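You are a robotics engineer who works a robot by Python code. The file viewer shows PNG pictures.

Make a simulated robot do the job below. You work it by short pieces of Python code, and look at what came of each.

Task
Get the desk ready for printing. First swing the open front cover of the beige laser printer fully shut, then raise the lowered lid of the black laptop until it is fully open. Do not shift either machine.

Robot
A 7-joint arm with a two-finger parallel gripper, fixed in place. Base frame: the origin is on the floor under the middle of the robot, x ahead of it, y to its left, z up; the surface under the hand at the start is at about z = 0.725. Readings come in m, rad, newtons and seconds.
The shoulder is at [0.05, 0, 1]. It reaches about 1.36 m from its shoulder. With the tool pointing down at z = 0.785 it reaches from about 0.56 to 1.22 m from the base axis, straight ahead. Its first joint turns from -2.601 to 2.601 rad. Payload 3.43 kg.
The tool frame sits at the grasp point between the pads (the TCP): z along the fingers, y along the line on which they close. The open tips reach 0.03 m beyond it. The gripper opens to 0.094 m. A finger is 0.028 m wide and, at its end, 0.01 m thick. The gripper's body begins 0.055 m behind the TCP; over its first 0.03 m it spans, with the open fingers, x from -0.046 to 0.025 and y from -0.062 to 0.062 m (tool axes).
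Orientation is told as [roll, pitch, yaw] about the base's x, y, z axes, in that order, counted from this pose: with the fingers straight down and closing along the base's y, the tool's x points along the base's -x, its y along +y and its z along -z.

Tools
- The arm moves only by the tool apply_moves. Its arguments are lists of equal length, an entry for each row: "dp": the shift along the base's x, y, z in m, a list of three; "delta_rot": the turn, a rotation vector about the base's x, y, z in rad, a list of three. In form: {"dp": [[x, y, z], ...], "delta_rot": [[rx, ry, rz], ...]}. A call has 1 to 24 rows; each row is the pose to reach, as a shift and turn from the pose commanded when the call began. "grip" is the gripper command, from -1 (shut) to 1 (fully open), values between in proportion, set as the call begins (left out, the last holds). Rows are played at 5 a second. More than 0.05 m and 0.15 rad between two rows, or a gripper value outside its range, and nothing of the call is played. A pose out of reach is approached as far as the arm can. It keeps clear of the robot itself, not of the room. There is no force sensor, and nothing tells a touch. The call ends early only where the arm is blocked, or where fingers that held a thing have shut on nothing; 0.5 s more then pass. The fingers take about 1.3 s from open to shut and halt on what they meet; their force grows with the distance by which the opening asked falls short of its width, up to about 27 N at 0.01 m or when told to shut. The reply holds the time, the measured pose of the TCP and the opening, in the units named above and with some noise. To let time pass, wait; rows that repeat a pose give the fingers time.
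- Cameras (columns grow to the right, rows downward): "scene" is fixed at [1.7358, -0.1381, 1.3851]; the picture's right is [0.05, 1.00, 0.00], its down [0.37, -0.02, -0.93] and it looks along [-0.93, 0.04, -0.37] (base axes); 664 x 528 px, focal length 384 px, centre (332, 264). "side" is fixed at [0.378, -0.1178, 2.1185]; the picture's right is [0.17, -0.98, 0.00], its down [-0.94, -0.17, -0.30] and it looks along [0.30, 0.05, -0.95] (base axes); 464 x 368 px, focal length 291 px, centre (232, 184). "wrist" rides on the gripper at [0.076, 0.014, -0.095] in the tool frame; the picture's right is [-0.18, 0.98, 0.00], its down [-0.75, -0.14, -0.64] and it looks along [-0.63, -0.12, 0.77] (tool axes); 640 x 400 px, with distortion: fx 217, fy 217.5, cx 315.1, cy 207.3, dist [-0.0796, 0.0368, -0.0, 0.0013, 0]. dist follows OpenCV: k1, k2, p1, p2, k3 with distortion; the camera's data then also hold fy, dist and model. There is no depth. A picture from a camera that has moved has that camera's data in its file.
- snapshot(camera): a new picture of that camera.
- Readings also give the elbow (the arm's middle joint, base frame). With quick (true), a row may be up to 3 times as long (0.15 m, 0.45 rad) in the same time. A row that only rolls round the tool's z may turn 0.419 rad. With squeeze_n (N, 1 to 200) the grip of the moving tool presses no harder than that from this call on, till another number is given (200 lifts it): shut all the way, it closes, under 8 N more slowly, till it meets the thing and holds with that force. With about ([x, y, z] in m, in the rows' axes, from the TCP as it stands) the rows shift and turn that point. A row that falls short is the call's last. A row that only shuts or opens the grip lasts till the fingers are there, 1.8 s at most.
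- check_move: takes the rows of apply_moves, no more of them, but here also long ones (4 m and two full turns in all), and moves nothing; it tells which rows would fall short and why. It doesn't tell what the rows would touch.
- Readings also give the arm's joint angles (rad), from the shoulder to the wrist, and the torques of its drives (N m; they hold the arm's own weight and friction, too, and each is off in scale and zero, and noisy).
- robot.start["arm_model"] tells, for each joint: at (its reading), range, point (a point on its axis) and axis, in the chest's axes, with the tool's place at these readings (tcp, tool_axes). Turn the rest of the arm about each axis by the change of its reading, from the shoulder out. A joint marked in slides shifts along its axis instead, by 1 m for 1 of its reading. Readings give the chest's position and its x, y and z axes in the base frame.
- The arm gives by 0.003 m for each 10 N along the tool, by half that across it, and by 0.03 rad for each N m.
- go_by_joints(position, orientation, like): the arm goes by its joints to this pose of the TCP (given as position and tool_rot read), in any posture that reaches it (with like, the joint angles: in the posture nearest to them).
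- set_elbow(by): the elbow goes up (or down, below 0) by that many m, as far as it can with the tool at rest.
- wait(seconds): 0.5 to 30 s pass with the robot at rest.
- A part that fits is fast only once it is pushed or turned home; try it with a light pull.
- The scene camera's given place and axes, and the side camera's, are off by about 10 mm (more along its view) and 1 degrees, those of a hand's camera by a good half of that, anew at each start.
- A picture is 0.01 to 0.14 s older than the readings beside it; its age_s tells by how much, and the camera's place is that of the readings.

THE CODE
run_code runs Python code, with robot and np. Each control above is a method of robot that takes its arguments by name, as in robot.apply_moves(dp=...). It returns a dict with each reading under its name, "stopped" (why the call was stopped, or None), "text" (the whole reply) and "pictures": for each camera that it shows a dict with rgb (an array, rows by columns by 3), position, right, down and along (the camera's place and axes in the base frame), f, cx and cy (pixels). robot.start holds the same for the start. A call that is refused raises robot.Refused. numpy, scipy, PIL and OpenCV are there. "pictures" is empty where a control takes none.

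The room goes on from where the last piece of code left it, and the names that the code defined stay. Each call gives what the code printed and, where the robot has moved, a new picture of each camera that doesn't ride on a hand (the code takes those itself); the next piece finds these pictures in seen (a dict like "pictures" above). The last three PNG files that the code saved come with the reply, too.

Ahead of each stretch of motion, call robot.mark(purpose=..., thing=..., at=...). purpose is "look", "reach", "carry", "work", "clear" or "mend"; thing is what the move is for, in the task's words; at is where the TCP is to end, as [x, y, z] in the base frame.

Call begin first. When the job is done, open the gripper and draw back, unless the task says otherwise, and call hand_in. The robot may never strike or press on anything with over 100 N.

Request:
begin()

```text
The code runs in /workdir/runs/start0.
time_s: 0.0
position: [0.8702, -0.4689, 1.1103]
tool_rot: [-0.001, 0.0, 0.0]
opening: 0.0939
joint angles: [0.52, 1.888, 0.215, 0.279, 0.0, -1.888, -0.52]
joint torques: [-1.71, 28.81, 16.25, 5.18, 0.04, 0.06, 0.0]
elbow: [0.7857, -0.422, 1.2796]
chest position: [-0.0, -0.0003, 0.9993]
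chest axes: [[1.0, 0.0, 0.0], [0.0, 1.0, 0.0], [0.0, 0.0, 1.0]]
at 0 s; pictures: scene, side
```

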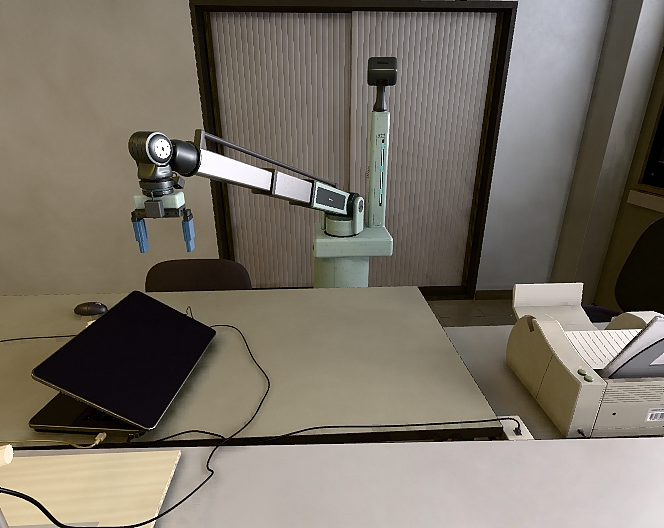

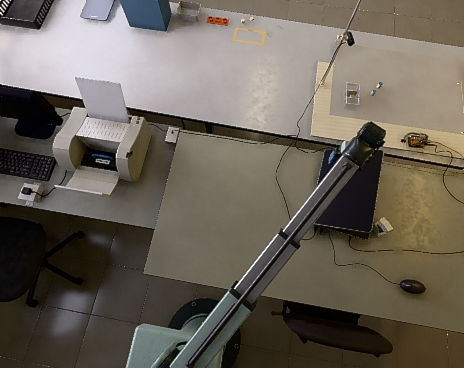

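```python
import cv2, json
from PIL import Image
print(robot.start.keys())
print(robot.start['arm_model'])
print(robot.start['text'])
P={}
for c in ['scene','side','wrist']:
    r=robot.snapshot(camera=c)
    P[c]=r['pictures'][c]
    print(c,{k:v for k,v in P[c].items() if k!='rgb'})
def crop(p,box,s,name):
    im=Image.fromarray(p['rgb']).crop(box)
    im=im.resize((im.width*s,im.height*s),Image.LANCZOS); im.save(name)
crop(P['scene'],(484,260,664,460),5,'a.png')
crop(P['side'],(35,65,175,215),7,'b.png')
crop(P['wrist'],(0,0,640,400),2,'c.png')
```

```text
dict_keys(['stopped', 'text', 'time_s', 'position', 'tool_rot', 'opening', 'joint angles', 'joint torques', 'elbow', 'chest position', 'chest axes', 'pictures', 'arm_model'])
{'at': [0.52011, 1.88862, 0.21537, 0.27855, 0.0, -1.88862, -0.52011], 'range': [[-2.56563, 2.56563], [0.66323, 2.40855], [0.0, 0.33161], [0.0, 0.33161], [-2.86234, 2.86234], [-2.00713, 2.00713], [-3.00197, 3.00197]], 'point': [[0.05, 0.0, -0.13], [0.05, 0.0, 0.0], [0.5408, -0.2811, 0.186], [0.7869, -0.4221, 0.2793], [0.7869, -0.4221, 0.2793], [0.8693, -0.4693, 0.3105], [0.8693, -0.4693, 0.2455]], 'axis': [[0.0, 0.0, -1.0], [-0.497, -0.8677, 0.0], [0.8243, -0.4721, 0.3124], [0.8243, -0.4721, 0.3124], [0.8243, -0.4721, 0.3124], [-0.497, -0.8677, 0.0], [-0.0001, 0.0, -1.0]], 'slides': [False, False, True, True, False, False, False], 'tcp': [0.8693, -0.4693, 0.1105], 'tool_axes': [[-1.0, 0.0, 0.0001], [0.0, 1.0, 0.0], [-0.0001, 0.0, -1.0]]}
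time_s: 0.0
position: [0.8702, -0.4689, 1.1103]
tool_rot: [-0.001, 0.0, 0.0]
opening: 0.0939
joint angles: [0.52, 1.888, 0.215, 0.279, 0.0, -1.888, -0.52]
joint torques: [-1.71, 28.81, 16.25, 5.18, 0.04, 0.06, 0.0]
elbow: [0.7857, -0.422, 1.2796]
chest position: [-0.0, -0.0003, 0.9993]
chest axes: [[1.0, 0.0, 0.0], [0.0, 1.0, 0.0], [0.0, 0.0, 1.0]]
scene {'position': array([ 1.7358, -0.1381,  1.3851]), 'right': array([0.048 , 0.9988, 0.    ]), 'down': array([ 0.3694, -0.0177, -0.9291]), 'along': array([-0.928 ,  0.0446, -0.3699]), 'f': 384.4, 'cx': 332.0, 'cy': 264.0, 'age_s': 0.088}
side {'position': array([ 0.378 , -0.1178,  2.1185]), 'right': array([ 0.1735, -0.9848,  0.    ]), 'down': array([-0.939 , -0.1654, -0.3015]), 'along': array([ 0.2969,  0.0523, -0.9535]), 'f': 291.3, 'cx': 232.0, 'cy': 184.0, 'age_s': 0.068}
wrist {'position': array([ 0.7928, -0.4549,  1.2064]), 'right': array([1.839e-01, 9.829e-01, 1.000e-04]), 'down': array([ 0.7528, -0.1409,  0.6429]), 'along': array([ 0.632 , -0.1182, -0.7659]), 'f': 217.0, 'cx': 315.1, 'cy': 207.3, 'fy': 217.5, 'dist': array([-0.0796,  0.0368, -0.    ,  0.0013,  0.    ]), 'model': 'radial', 'age_s': 0.031}
at 0 s; pictures: a.png, b.png, c.png
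```

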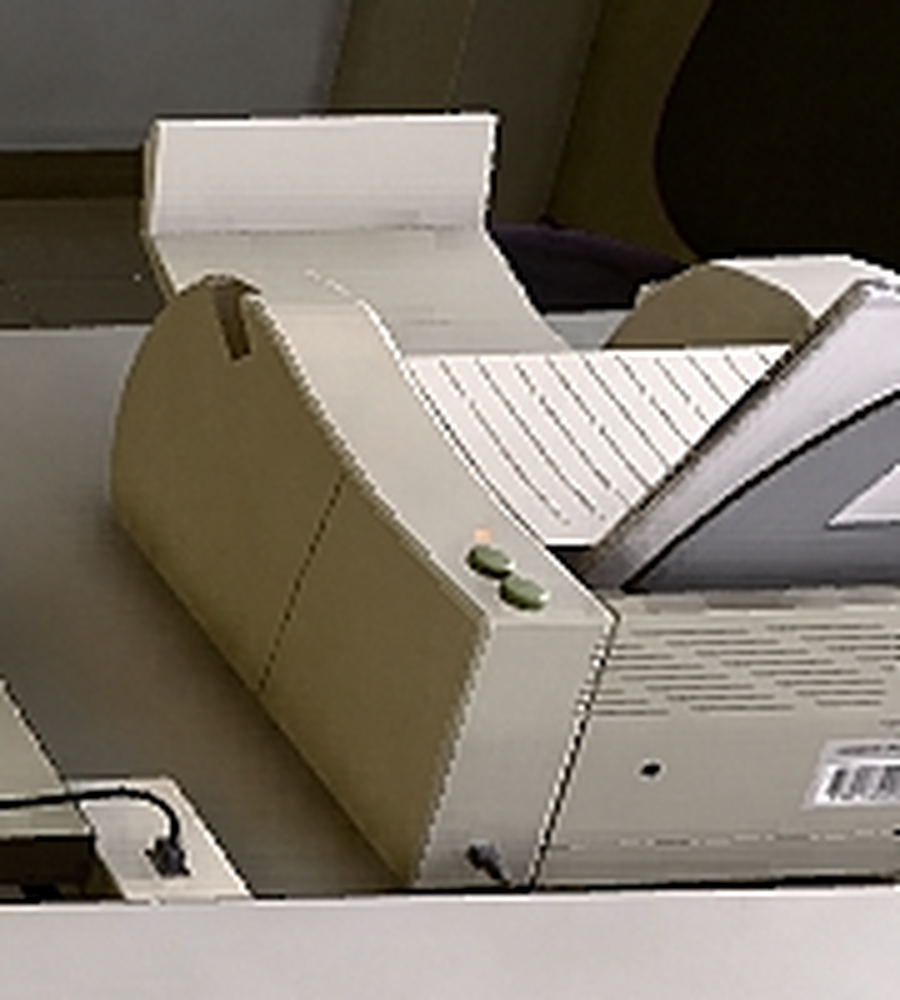

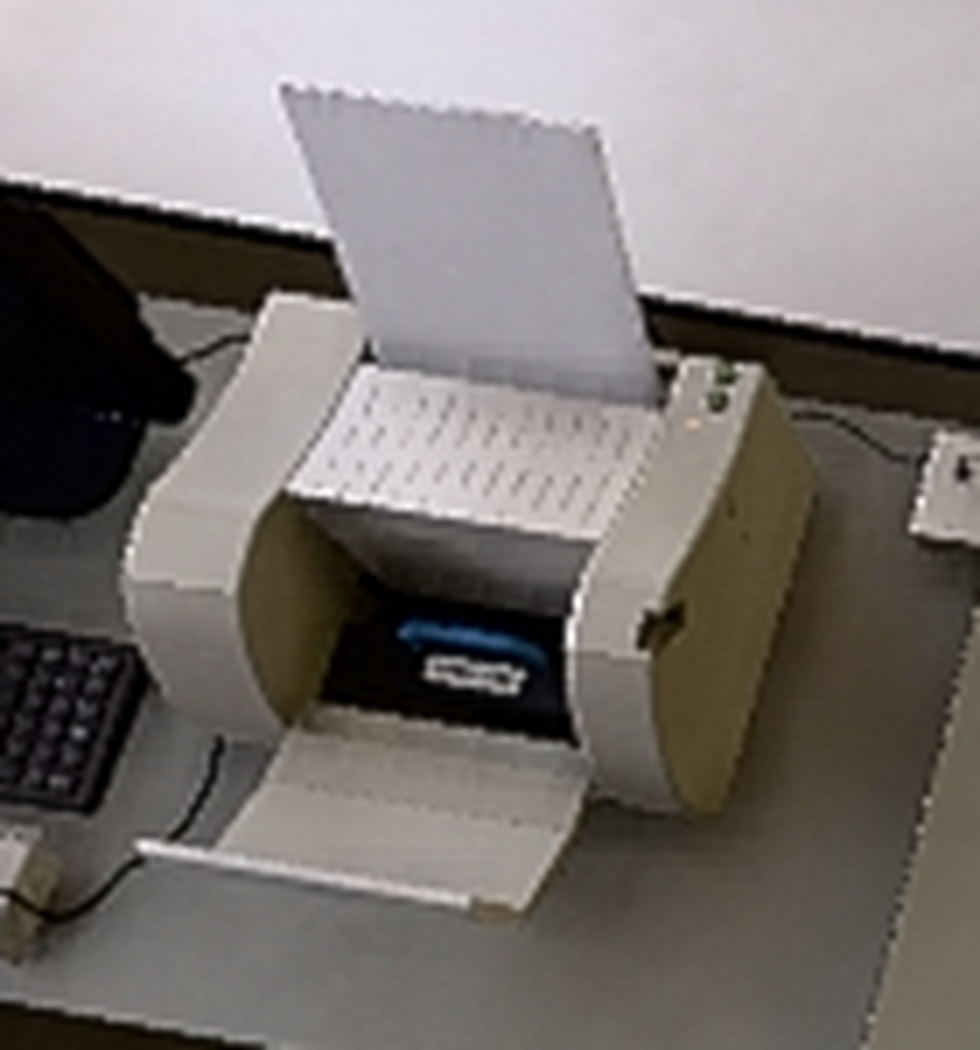

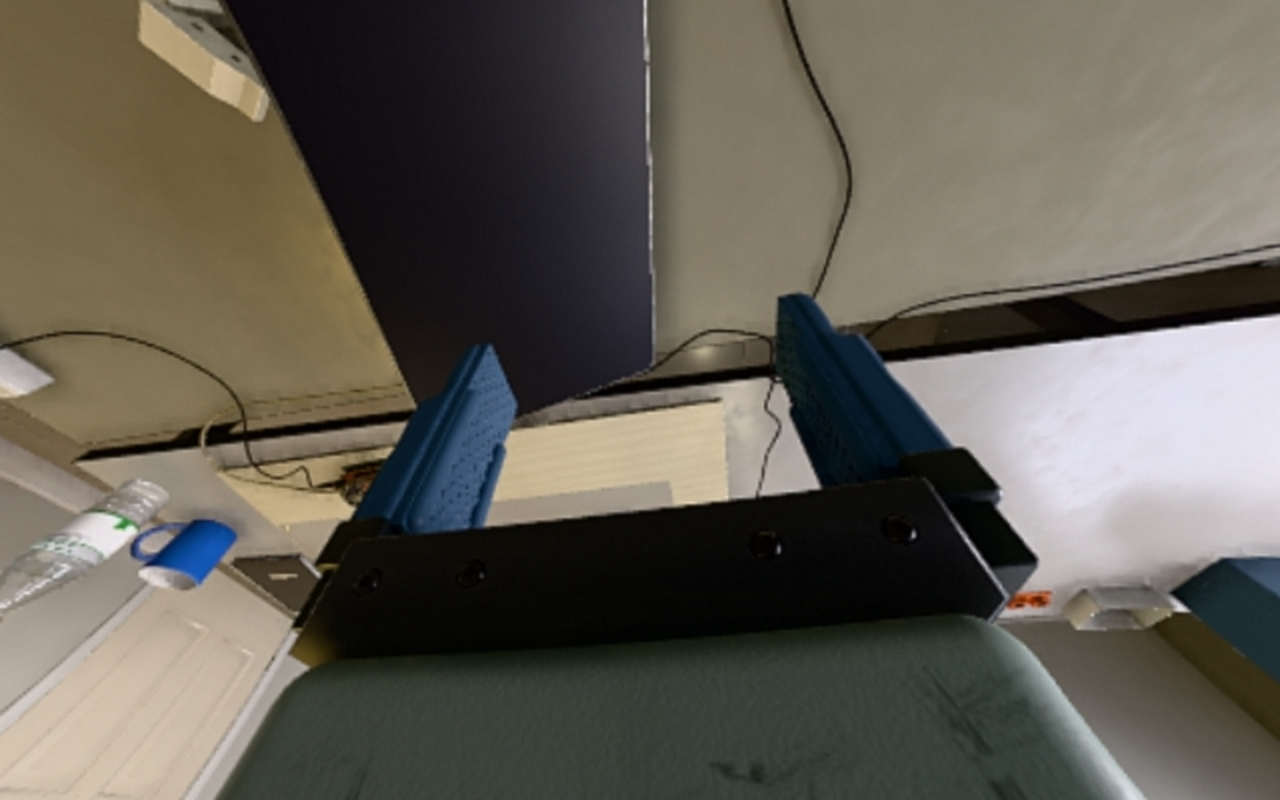

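```python
def avg(c,n=8):
    ims=[]
    for i in range(n):
        p=robot.snapshot(camera=c)['pictures'][c]; ims.append(p['rgb'].astype(float))
    p=dict(p); p['rgb']=np.clip(np.mean(ims,0),0,255).astype(np.uint8); return p
for c in P: P[c]=avg(c)
def crop(p,box,s,name,gamma=1.0,grid=0):
    a=(255*(p['rgb']/255.)**gamma).astype(np.uint8)
    im=Image.fromarray(a).crop(box)
    im=im.resize((im.width*s,im.height*s),Image.BICUBIC)
    a=np.array(im)
    if grid:
        for x in range((box[0]//grid+1)*grid,box[2],grid):
            X=int((x-box[0]+.5)*s); cv2.line(a,(X,0),(X,8),(255,0,0),1); cv2.putText(a,str(x),(X-12,20),0,0.4,(255,0,0),1)
        for y in range((box[1]//grid+1)*grid,box[3],grid):
            Y=int((y-box[1]+.5)*s); cv2.line(a,(0,Y),(8,Y),(255,0,0),1); cv2.putText(a,str(y),(10,Y+4),0,0.4,(255,0,0),1)
    Image.fromarray(a).save(name)
crop(P['scene'],(10,270,250,460),5,'a.png',0.55,20)
crop(P['side'],(290,110,440,260),7,'b.png',0.55,20)
crop(P['side'],(0,0,464,368),3,'c.png',0.7,40)
print(robot.wait.__doc__)
```

```text
None
at 0 s; pictures: a.png, b.png, c.png
```

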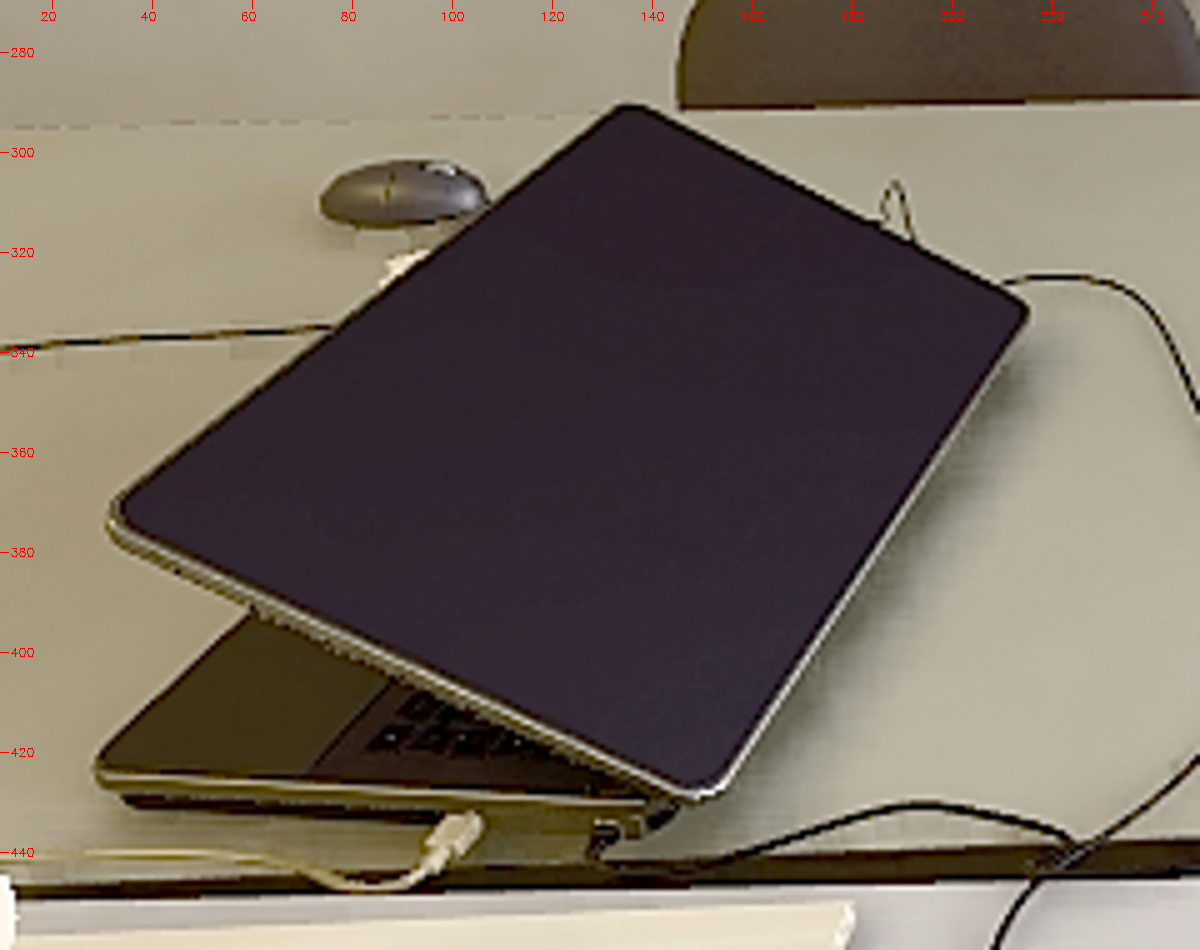

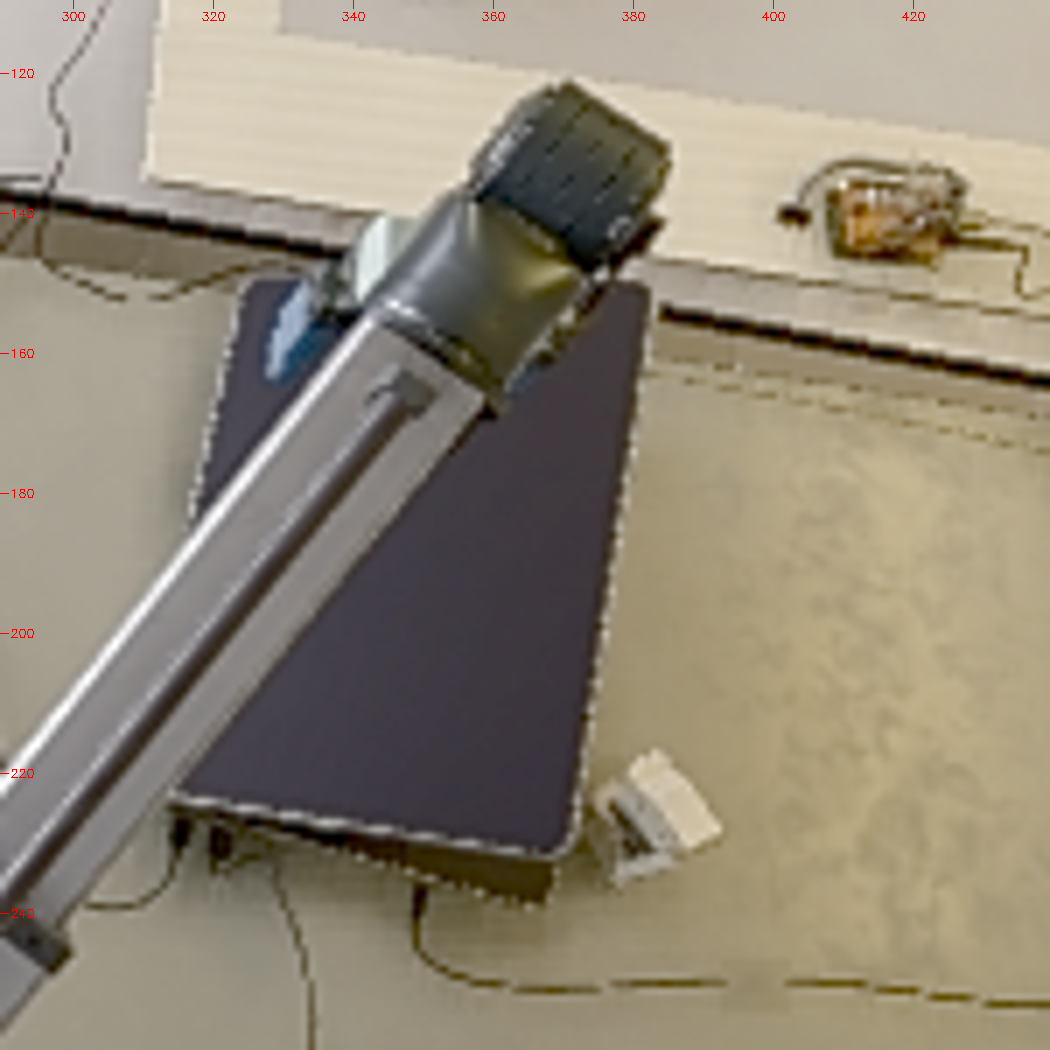

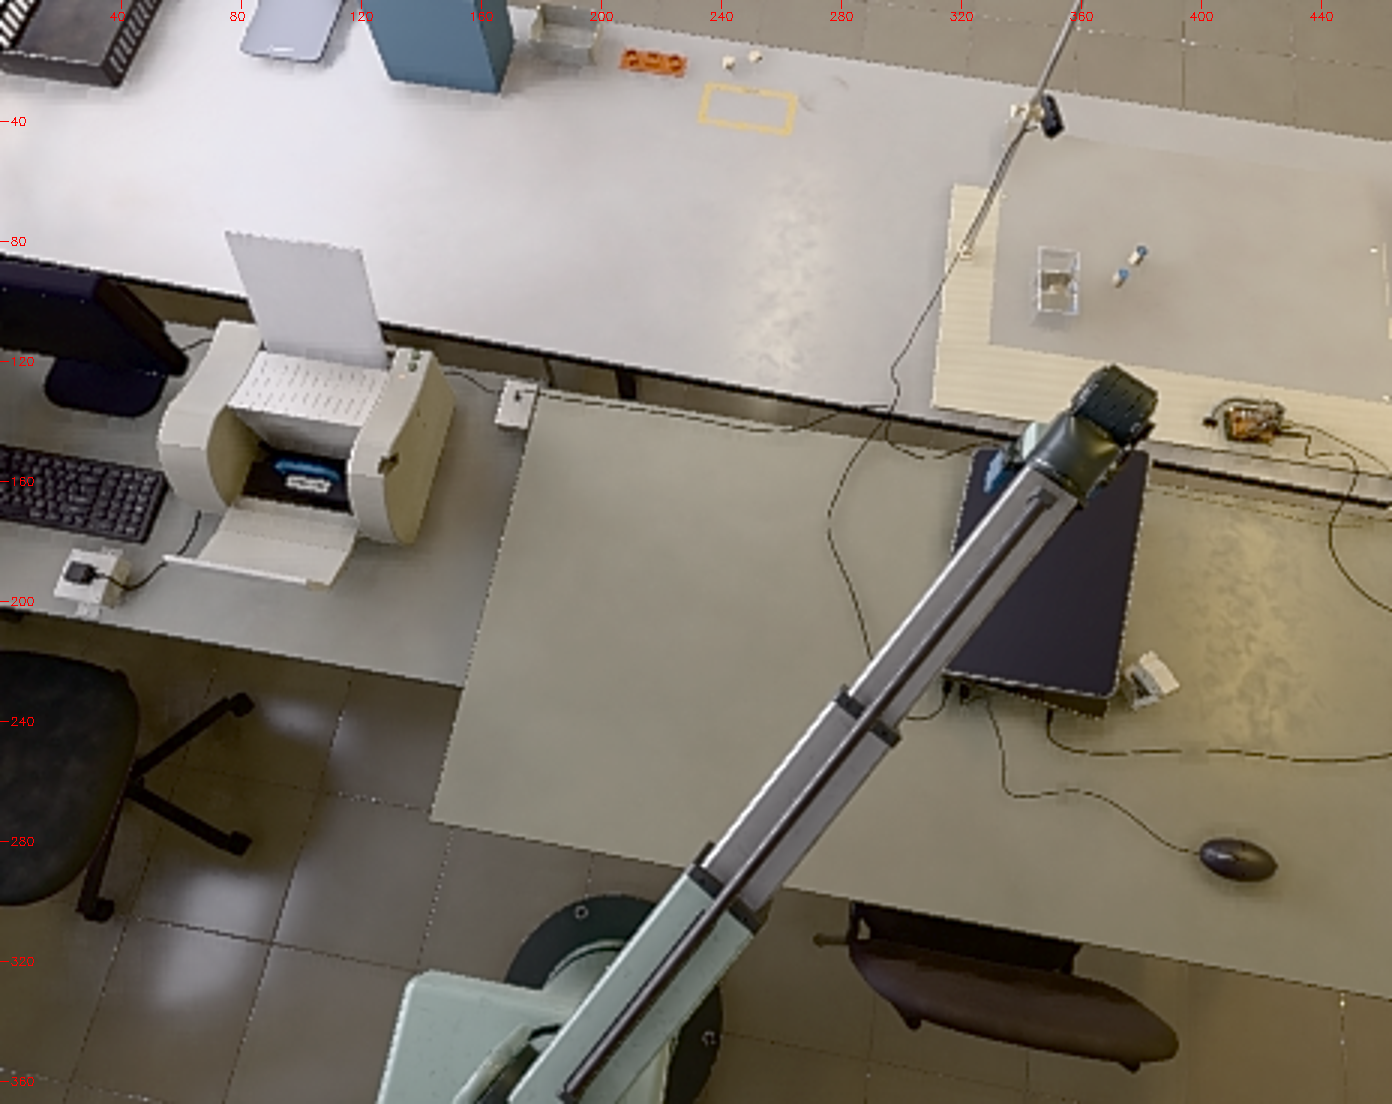

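```python
np.set_printoptions(precision=4,suppress=True,linewidth=150)
def ray(p,uv):
    u,v=uv
    if 'dist' in p:
        K=np.array([[p['f'],0,p['cx']],[0,p['fy'],p['cy']],[0,0,1]])
        x,y=cv2.undistortPointsIter(np.array([[[u,v]]],float),K,np.array(p['dist']),None,None,(3,100,1e-9))[0,0]
    else: x,y=(u-p['cx'])/p['f'],(v-p['cy'])/p['f']
    d=np.array(p['along'])+x*np.array(p['right'])+y*np.array(p['down'])
    return np.array(p['position']),d/np.linalg.norm(d)
def proj(p,X):
    X=np.atleast_2d(X)-np.array(p['position'])
    c=np.stack([X@p['right'],X@p['down'],X@p['along']],1)
    x=c[:,0]/c[:,2];y=c[:,1]/c[:,2]
    if 'dist' in p:
        k1,k2,p1,p2,k3=p['dist'];r2=x*x+y*y;g=1+k1*r2+k2*r2*r2
        x,y=x*g+2*p1*x*y+p2*(r2+2*x*x),y*g+p1*(r2+2*y*y)+2*p2*x*y
    return np.stack([p['cx']+p['f']*x,p['cy']+p.get('fy',p['f'])*y],1)
def tri(*obs):
    A=np.zeros((3,3));b=np.zeros(3);R=[]
    for p,uv in obs:
        o,d=ray(p,uv);M=np.eye(3)-np.outer(d,d);A+=M;b+=M@o;R.append((o,M))
    X=np.linalg.solve(A,b);return X,[round(float(np.linalg.norm(M@(X-o))),4) for o,M in R]
def onz(p,uv,z):
    o,d=ray(p,uv);return o+d*(z-o[2])/d[2]
S,D=P['scene'],P['side']
for n,a,b in [('liptopR',(515,284),(102.4,194)),('liptopL',(583.4,283),(54.6,186.1)),('lipbotR',(513.4,307),(110,195.3)),
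 ('deskcorner',(417,286.5),(143.5,273.5)),('btn1',(581.6,372),(137.4,122.3)),('btn2',(588.6,378.4),(138.7,118.3)),
 ('lid near free',(135,289),(372,233)),('lid far free',(30,372),(383,150)),('lid far hinge',(152,430),(324.5,149.5)),('lid near hinge',(217,331),(313,224)),('mouse',(90,308),(412.7,286.5)),('printer back bottom R',(566,437),(152,134)),('plug',(517.5,432),(172.4,132.3))]:
    print(n,*tri((S,a),(D,b)))
crop(P['scene'],(494,270,664,400),8,'a.png',0.8,10)
crop(P['side'],(45,100,160,205),10,'b.png',0.8,10)
crop(P['scene'],(110,110,410,300),4,'c.png',0.7,20)
```

```text
liptopR [0.6227 0.5147 0.8598] [0.0005, 0.0005]
liptopL [0.6223 0.7435 0.8571] [0.0019, 0.0019]
lipbotR [0.6377 0.5157 0.7831] [0.0006, 0.0006]
deskcorner [0.3181 0.2831 0.7141] [0.0027, 0.0027]
btn1 [1.0219 0.4797 0.8167] [0.0016, 0.0016]
btn2 [1.0453 0.4799 0.8167] [0.0021, 0.0021]
lid near free [ 0.654  -0.6775  0.8816] [0.0065, 0.0065]
lid far free [ 1.0522 -0.719   0.8816] [0.0096, 0.0096]
lid far hinge [ 1.0764 -0.4882  0.7408] [0.0088, 0.0088]
lid near hinge [ 0.6761 -0.4519  0.7438] [0.0033, 0.0033]
mouse [ 0.4776 -0.9357  0.7281] [0.0077, 0.0077]
printer back bottom R [1.0501 0.4602 0.6467] [0.0047, 0.0047]
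plug [1.0613 0.3336 0.6812] [0.0008, 0.0008]
at 0 s; pictures: a.png, b.png, c.png
```

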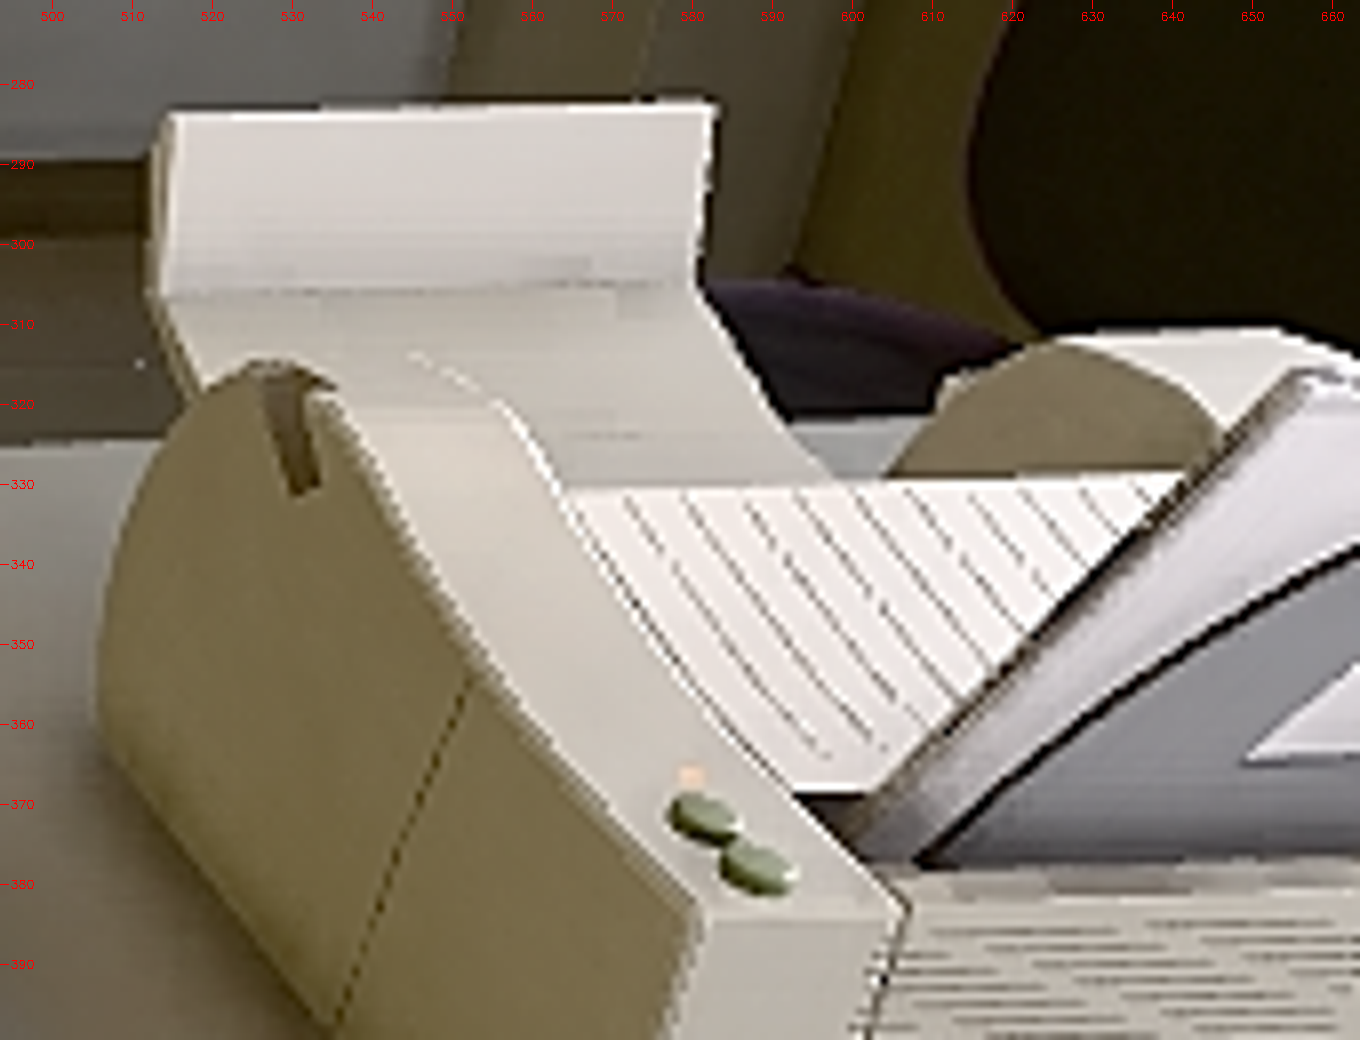

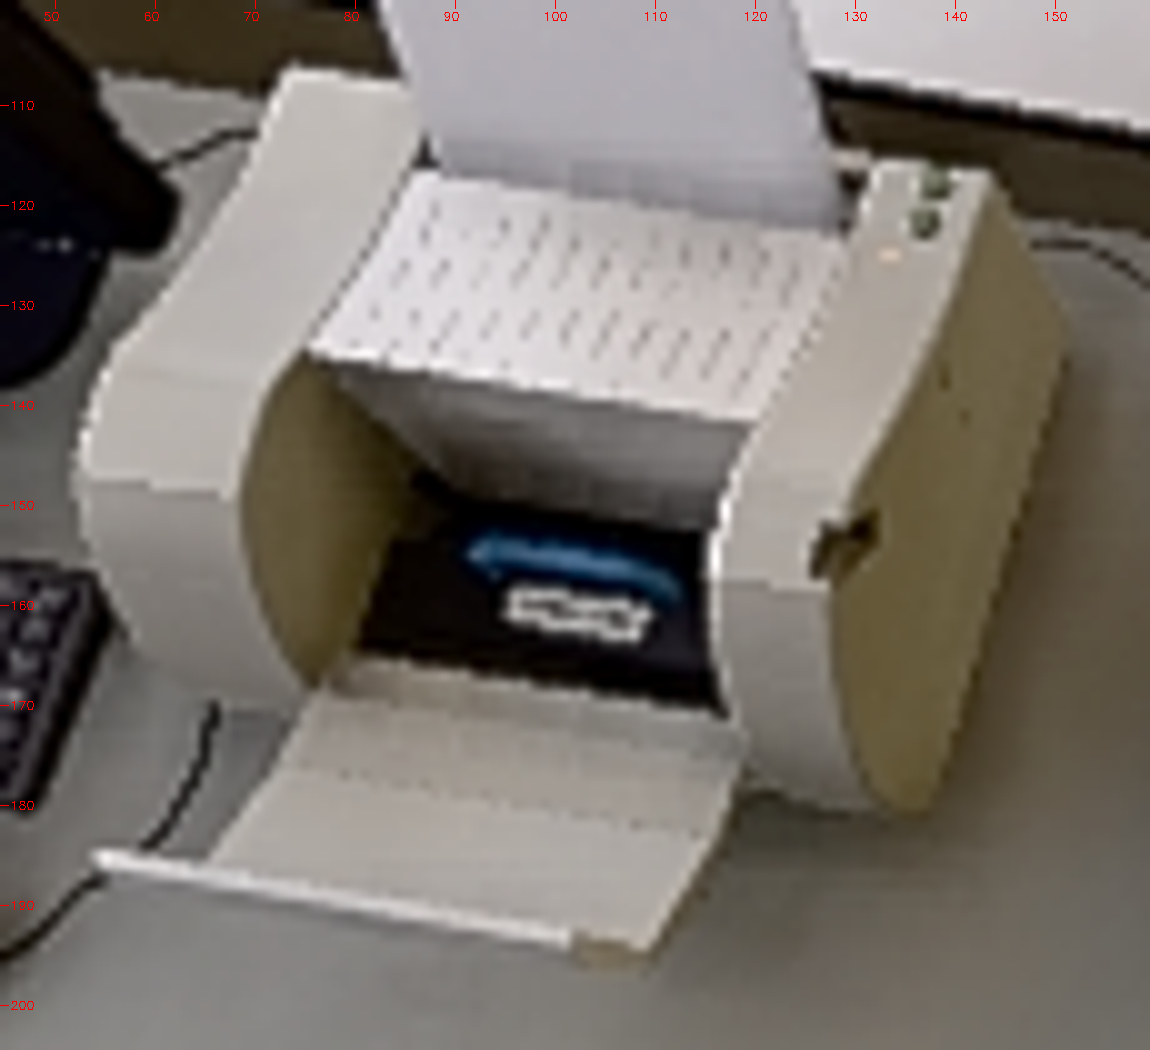

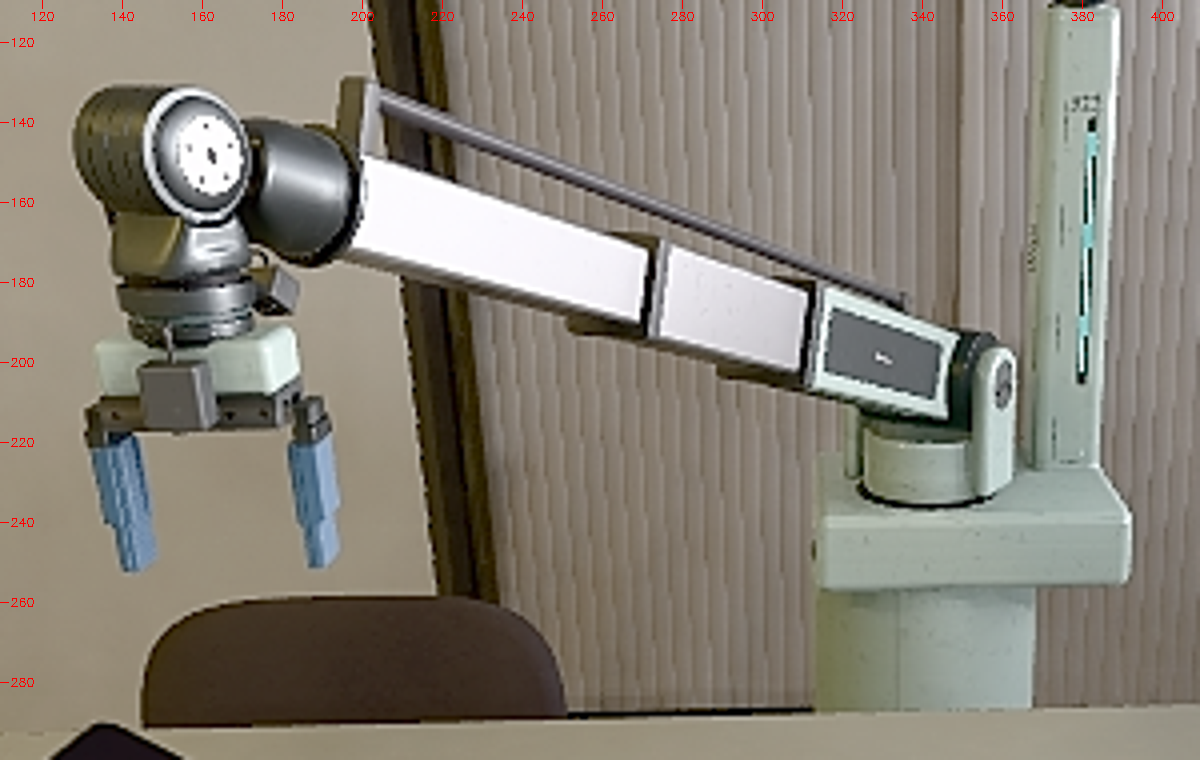

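```python
def ony(p,uv,y):
    o,d=ray(p,uv);return o+d*(y-o[1])/d[1]
def dd(x,y): return (45+x/10-.5,100+y/10-.5)
def ss(x,y): return (494+x/8-.5,270+y/8-.5)
print('right edge, side cam')
for q in [(570,942),(645,950),(725,835),(745,765),(735,722),(755,428),(715,535),(712,580),(725,490),(840,240)]: print(q,ony(D,dd(*q),0.515))
print('left edge')
for q in [(95,858),(210,865),(283,768),(312,698),(355,657),(305,352),(415,172),(240,495),(260,410),(245,570),(275,650),(305,690),(415,470),(395,545)]: print(q,ony(D,dd(*q),0.743))
print('scene right')
for q in [(170,117),(160,295),(150,295),(152,150),(200,390),(565,490),(410,355),(500,400),(795,792)]: print(q,ony(S,ss(*q),0.515))
print('scene left')
for q in [(715,103),(697,285),(775,410),(835,478),(890,475),(935,410),(990,365),(1060,340),(1140,365),(1220,430),(1185,475)]: print(q,ony(S,ss(*q),0.743))
print('outer right side')
for q in [(930,810),(875,805),(835,700),(830,590),(850,480),(940,320),(990,172),(1070,340)]: print(q,ony(D,dd(*q),0.46))
tcp=np.array(robot.start['position'])
for s in (-1,1):
    X=tcp+[0,s*0.052,-0.03]
    print(proj(S,X),proj(D,X),proj(P['wrist'],X))
print(proj(S,[0.8693,-0.4693,1.3105]),proj(D,[0.8693,-0.4693,1.3105]),proj(S,[0.05,0,1]))
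```

```text
right edge, side cam
(570, 942) [0.6217 0.515  0.869 ]
(645, 950) [0.6379 0.515  0.7981]
(725, 835) [0.7099 0.515  0.7538]
(745, 765) [0.7462 0.515  0.7556]
(735, 722) [0.7603 0.515  0.7798]
(755, 428) [0.8855 0.515  0.8514]
(715, 535) [0.8268 0.515  0.8566]
(712, 580) [0.8082 0.515  0.846 ]
(725, 490) [0.8484 0.515  0.8607]
(840, 240) [1.0017 0.515  0.8271]
left edge
(95, 858) [0.624  0.743  0.8604]
(210, 865) [0.6461 0.743  0.7789]
(283, 768) [0.7063 0.743  0.7503]
(312, 698) [0.7451 0.743  0.7474]
(355, 657) [0.7764 0.743  0.7247]
(305, 352) [0.8884 0.743  0.8472]
(415, 172) [1.0071 0.743  0.816 ]
(240, 495) [0.8082 0.743  0.855 ]
(260, 410) [0.8491 0.743  0.8632]
(245, 570) [0.7792 0.743  0.8321]
(275, 650) [0.7547 0.743  0.789 ]
(305, 690) [0.7465 0.743  0.7551]
(415, 470) [0.8801 0.743  0.7303]
(395, 545) [0.8396 0.743  0.7247]
scene right
(170, 117) [0.62   0.515  0.8579]
(160, 295) [0.6377 0.515  0.7852]
(150, 295) [0.6305 0.515  0.7814]
(152, 150) [0.6116 0.515  0.839 ]
(200, 390) [0.6786 0.515  0.7638]
(565, 490) [0.89   0.515  0.8469]
(410, 355) [0.7991 0.515  0.8469]
(500, 400) [0.8497 0.515  0.8576]
(795, 792) [1.0123 0.515  0.8186]
scene left
(715, 103) [0.6224 0.743  0.8603]
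(697, 285) [0.6389 0.743  0.7847]
(775, 410) [0.6968 0.743  0.7588]
(835, 478) [0.7348 0.743  0.7504]
(890, 475) [0.7592 0.743  0.7666]
(935, 410) [0.7702 0.743  0.8013]
(990, 365) [0.7874 0.743  0.8301]
(1060, 340) [0.8122 0.743  0.8541]
(1140, 365) [0.8454 0.743  0.8626]
(1220, 430) [0.8813 0.743  0.858 ]
(1185, 475) [0.8746 0.743  0.8366]
outer right side
(930, 810) [0.7674 0.46   0.6501]
(875, 805) [0.7462 0.46   0.7215]
(835, 700) [0.7729 0.46   0.8027]
(830, 590) [0.8138 0.46   0.8433]
(850, 480) [0.8649 0.46   0.8574]
(940, 320) [0.9736 0.46   0.8138]
(990, 172) [1.0617 0.46   0.8081]
(1070, 340) [1.0517 0.46   0.6438]
[[150.7405 251.2626]] [[358.0245 162.4497]] [[244.1283 188.3262]]
[[195.8611 250.5449]] [[330.7844 158.082 ]] [[393.5814 164.3785]]
[[156.7737 148.7593]] [[371.9538 132.2289]] [[344.7942 204.    ]]
at 0 s; pictures: none, as the robot has not moved
```

```python
from scipy.spatial.transform import Rotation as Rot, Slerp
R0=np.diag([-1.,1,-1])
def Rtool(r,p,y): return Rot.from_euler('xyz',[r,p,y]).as_matrix()@R0
rd=[robot.snapshot(camera='side') for i in range(10)]
print(rd[0].keys())
cmd={'p':np.array([0.8697,-0.4691,1.1104]),'R':R0.copy()}
if 'position' in rd[0]:
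    cmd['p']=np.mean([r['position'] for r in rd],0); print(cmd['p'],np.std([r['position'] for r in rd],0),np.std([r['joint torques'] for r in rd],0))
def rows(poses):
    return dict(dp=[list(map(float,p-cmd['p'])) for p,R in poses],delta_rot=[list(map(float,Rot.from_matrix(R@cmd['R'].T).as_rotvec())) for p,R in poses])
LOG=[]
def go(poses,**kw):
    r=robot.apply_moves(**rows(poses),**kw)
    cmd['p'],cmd['R']=np.array(poses[-1][0]),np.array(poses[-1][1])
    LOG.append(r); print(r['text']); print('stopped',r['stopped'],'err',np.array(r['position'])-cmd['p'])
    return r
def ease(n,a=0.15):
    t=np.arange(1,n+1)/n; v=1/(1-a)
    return np.where(t<a,v*t*t/(2*a),np.where(t>1-a,1-v*(1-t)**2/(2*a),v*(t-a/2)))
def line(p,R,n,via=None,a=0.15):
    sl=Slerp([0,1],Rot.from_matrix([cmd['R'],R])); p=np.array(p,float);out=[]
    pts=[cmd['p']]+([np.array(v,float) for v in via] if via else [])+[p]
    def bez(s):
        q=pts
        while len(q)>1: q=[(1-s)*q[i]+s*q[i+1] for i in range(len(q)-1)]
        return q[0]
    u=np.linspace(0,1,400);B=np.array([bez(s) for s in u]);L=np.r_[0,np.cumsum(np.linalg.norm(np.diff(B,axis=0),axis=1))]
    for s in ease(n,a):
        s=min(max(s,0),1); out.append((bez(np.interp(s*L[-1],L,u)) if L[-1]>1e-6 else p,sl(s).as_matrix()))
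    return out
def steps(poses):
    q=[(cmd['p'],cmd['R'])]+poses
    return max(np.linalg.norm(a[0]-b[0]) for a,b in zip(q,q[1:])),max(Rot.from_matrix(a[1]@b[1].T).magnitude() for a,b in zip(q,q[1:]))
V=[dict(P,pos=cmd['p'].copy(),R=R0.copy(),q=robot.start['joint angles'])]
def look():
    v={c:avg(c,6) for c in ['scene','side','wrist']}; v['pos']=cmd['p'].copy(); v['R']=cmd['R'].copy(); v['q']=LOG[-1]['joint angles']; V.append(v); return v
path=line([0.61,0.36,1.02],Rtool(0,-np.radians(20),0),22)
print(steps(path)); c=robot.check_move(**rows(path)); print(c['text'])
robot.mark(purpose='reach',thing='front cover of the laser printer',at=[0.58,0.63,0.845])
go(path,grip=-1)
v=look()
crop(v['wrist'],(0,0,640,400),2,'a.png',0.8,40)
```

```text
dict_keys(['stopped', 'text', 'taken', 'pictures'])
(np.float64(0.04671186693944761), 0.018666623015982205)
every row is in reach
time_s: 4.8
position: [0.6091, 0.3603, 1.0192]
tool_rot: [-0.002, -0.346, 0.006]
opening: 0.0
joint angles: [-0.634, 1.899, 0.047, 0.096, -0.202, -1.616, 0.592]
joint torques: [-1.0, 18.73, 18.1, 5.47, -0.22, 0.42, -0.03]
elbow: [0.462, 0.3075, 1.1748]
joints allow a turn about the tool's z of: [2.269, -3.491]
chest position: [-0.0, -0.0003, 0.9993]
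chest axes: [[1.0, 0.0, 0.0], [0.0, 1.0, 0.0], [0.0, 0.0, 1.0]]
stopped None err [-0.0009  0.0003 -0.0008]
at 5 s; pictures: scene, side, a.png
```

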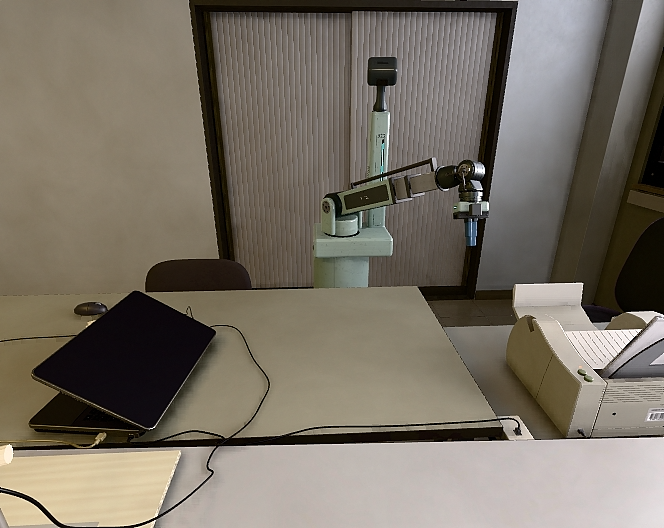

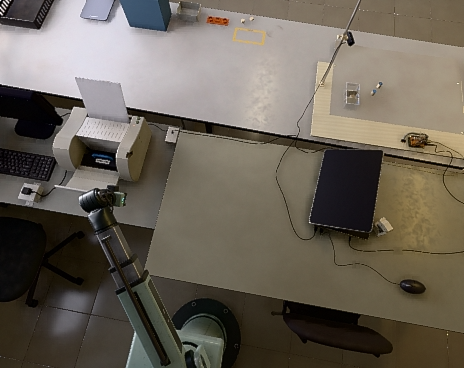

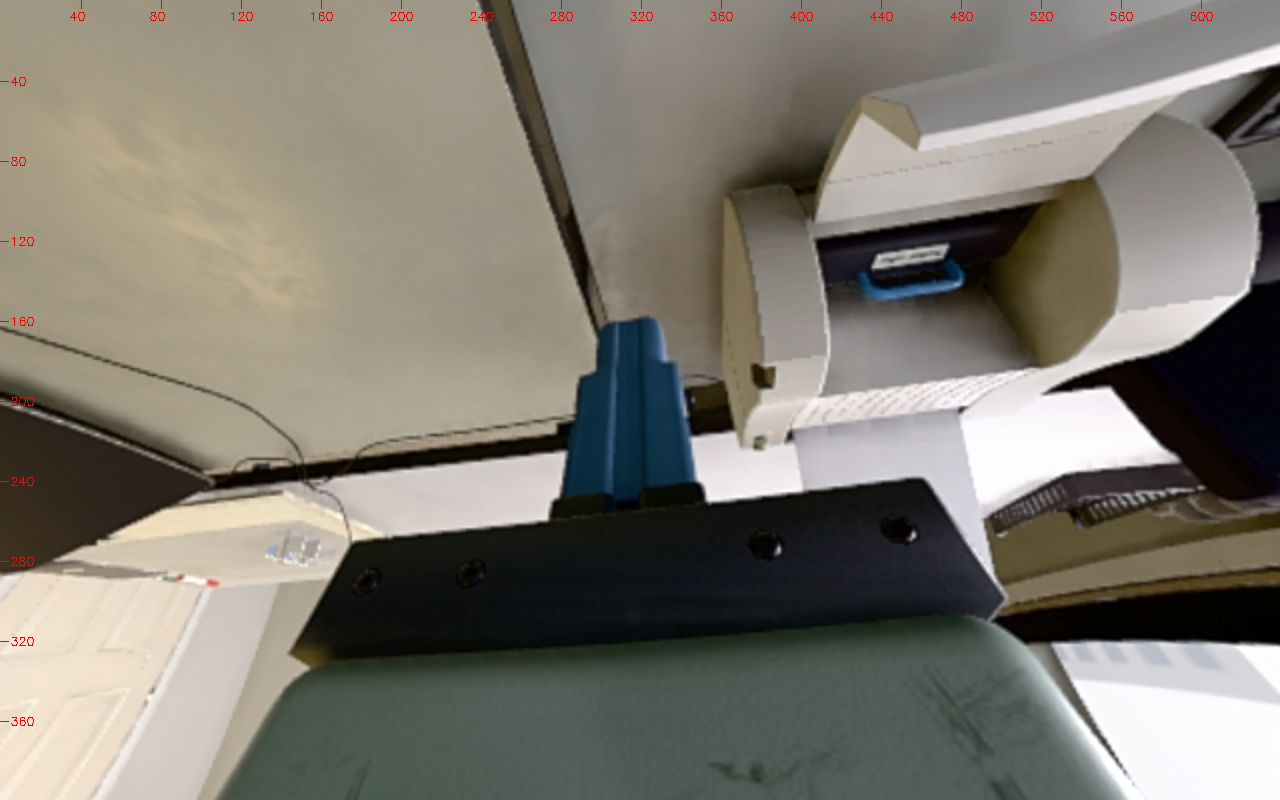

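```python
crop(v['wrist'],(350,20,640,240),5,'a.png',1.0,20)
crop(v['scene'],(420,145,520,260),8,'b.png',0.7,10)
crop(v['side'],(295,135,405,250),9,'c.png',0.6,10)
T=lambda v,x: v['pos']+v['R']@np.array(x)
for x in [(0.014,-0.01,0.03),(0.014,0.01,0.03),(-0.014,-0.01,0.03),(-0.014,0.01,0.03),(0,0,-0.2)]:
    print(x,proj(v['scene'],T(v,x)),proj(v['side'],T(v,x)),proj(v['wrist'],T(v,x)))
```

```text
(0.014, -0.01, 0.03) [[468.9354 246.3911]] [[127.3178 196.0955]] [[295.8095 160.64  ]]
(0.014, 0.01, 0.03) [[475.1429 246.2922]] [[122.5174 195.2627]] [[326.545  155.4391]]
(-0.014, -0.01, 0.03) [[472.5653 246.2426]] [[128.3363 189.2392]] [[304.9504 195.1028]]
(-0.014, 0.01, 0.03) [[478.916  246.1415]] [[123.5296 188.4116]] [[332.429  191.0047]]
(0, 0, -0.2) [[473.4798 172.2833]] [[ 95.2386 196.9568]] [[  351.7884 -9642.8261]]
at 5 s; pictures: a.png, b.png, c.png
```

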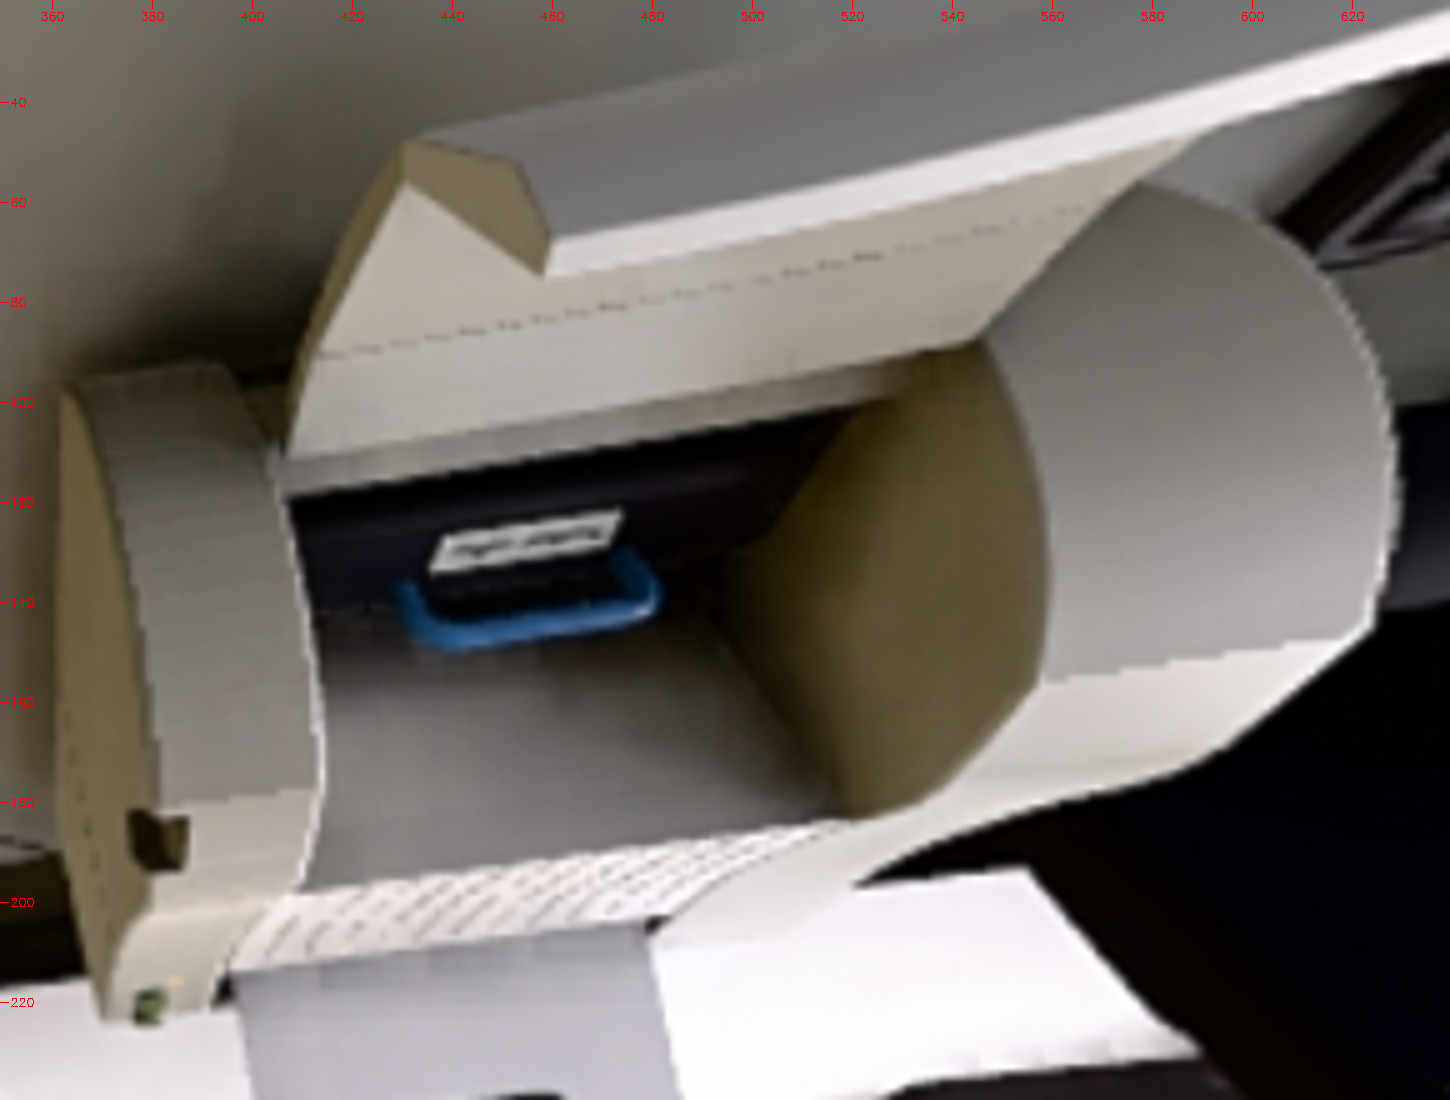

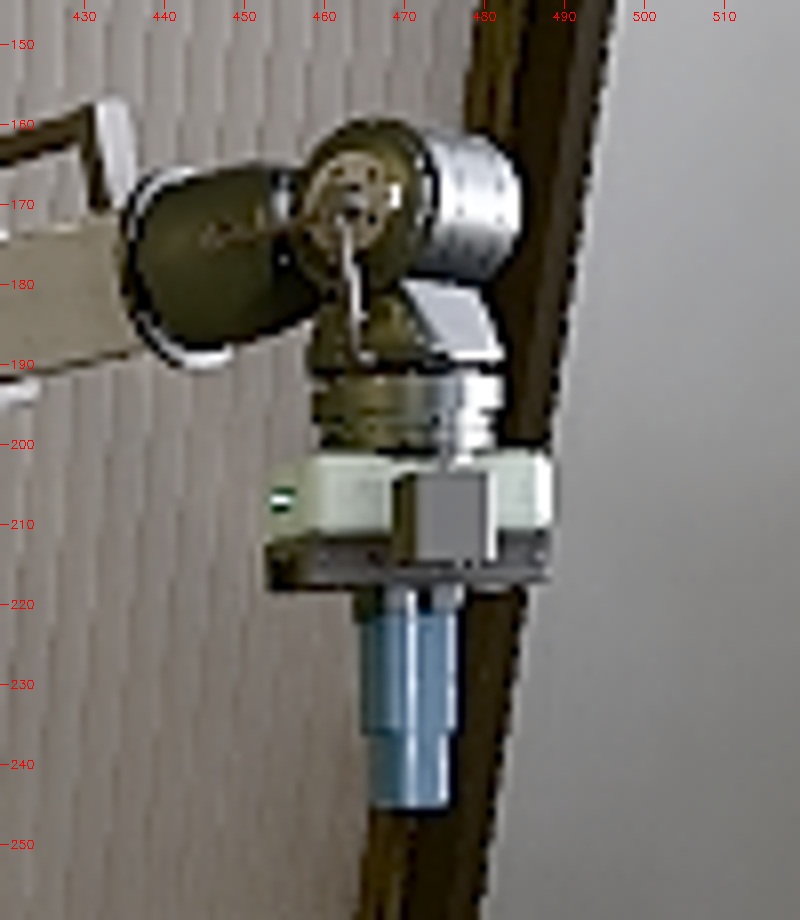

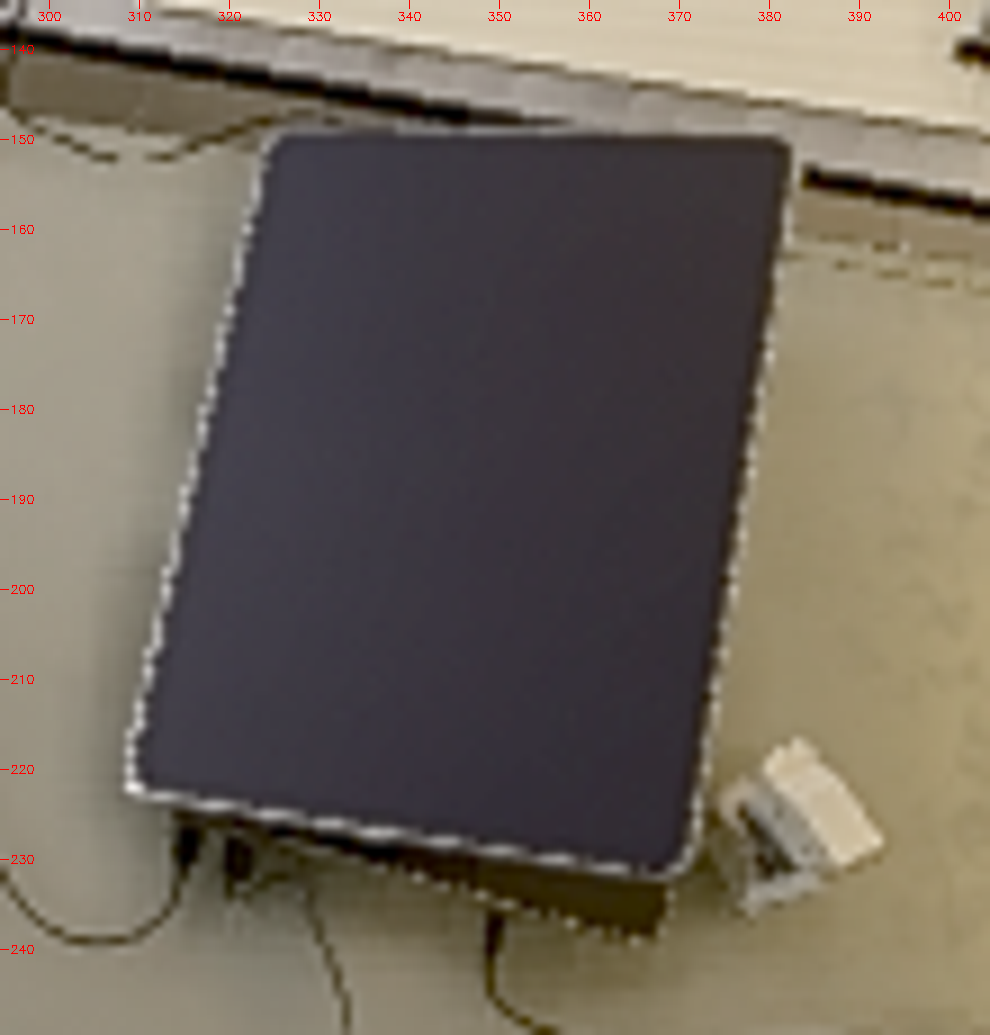

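```python
crop(v['side'],(60,170,160,260),10,'a.png',0.55,10)
crop(V[0]['wrist'],(50,0,450,260),4,'b.png',0.7,20)
crop(v['wrist'],(0,150,300,310),5,'c.png',0.9,20)
```

```text
at 5 s; pictures: a.png, b.png, c.png
```

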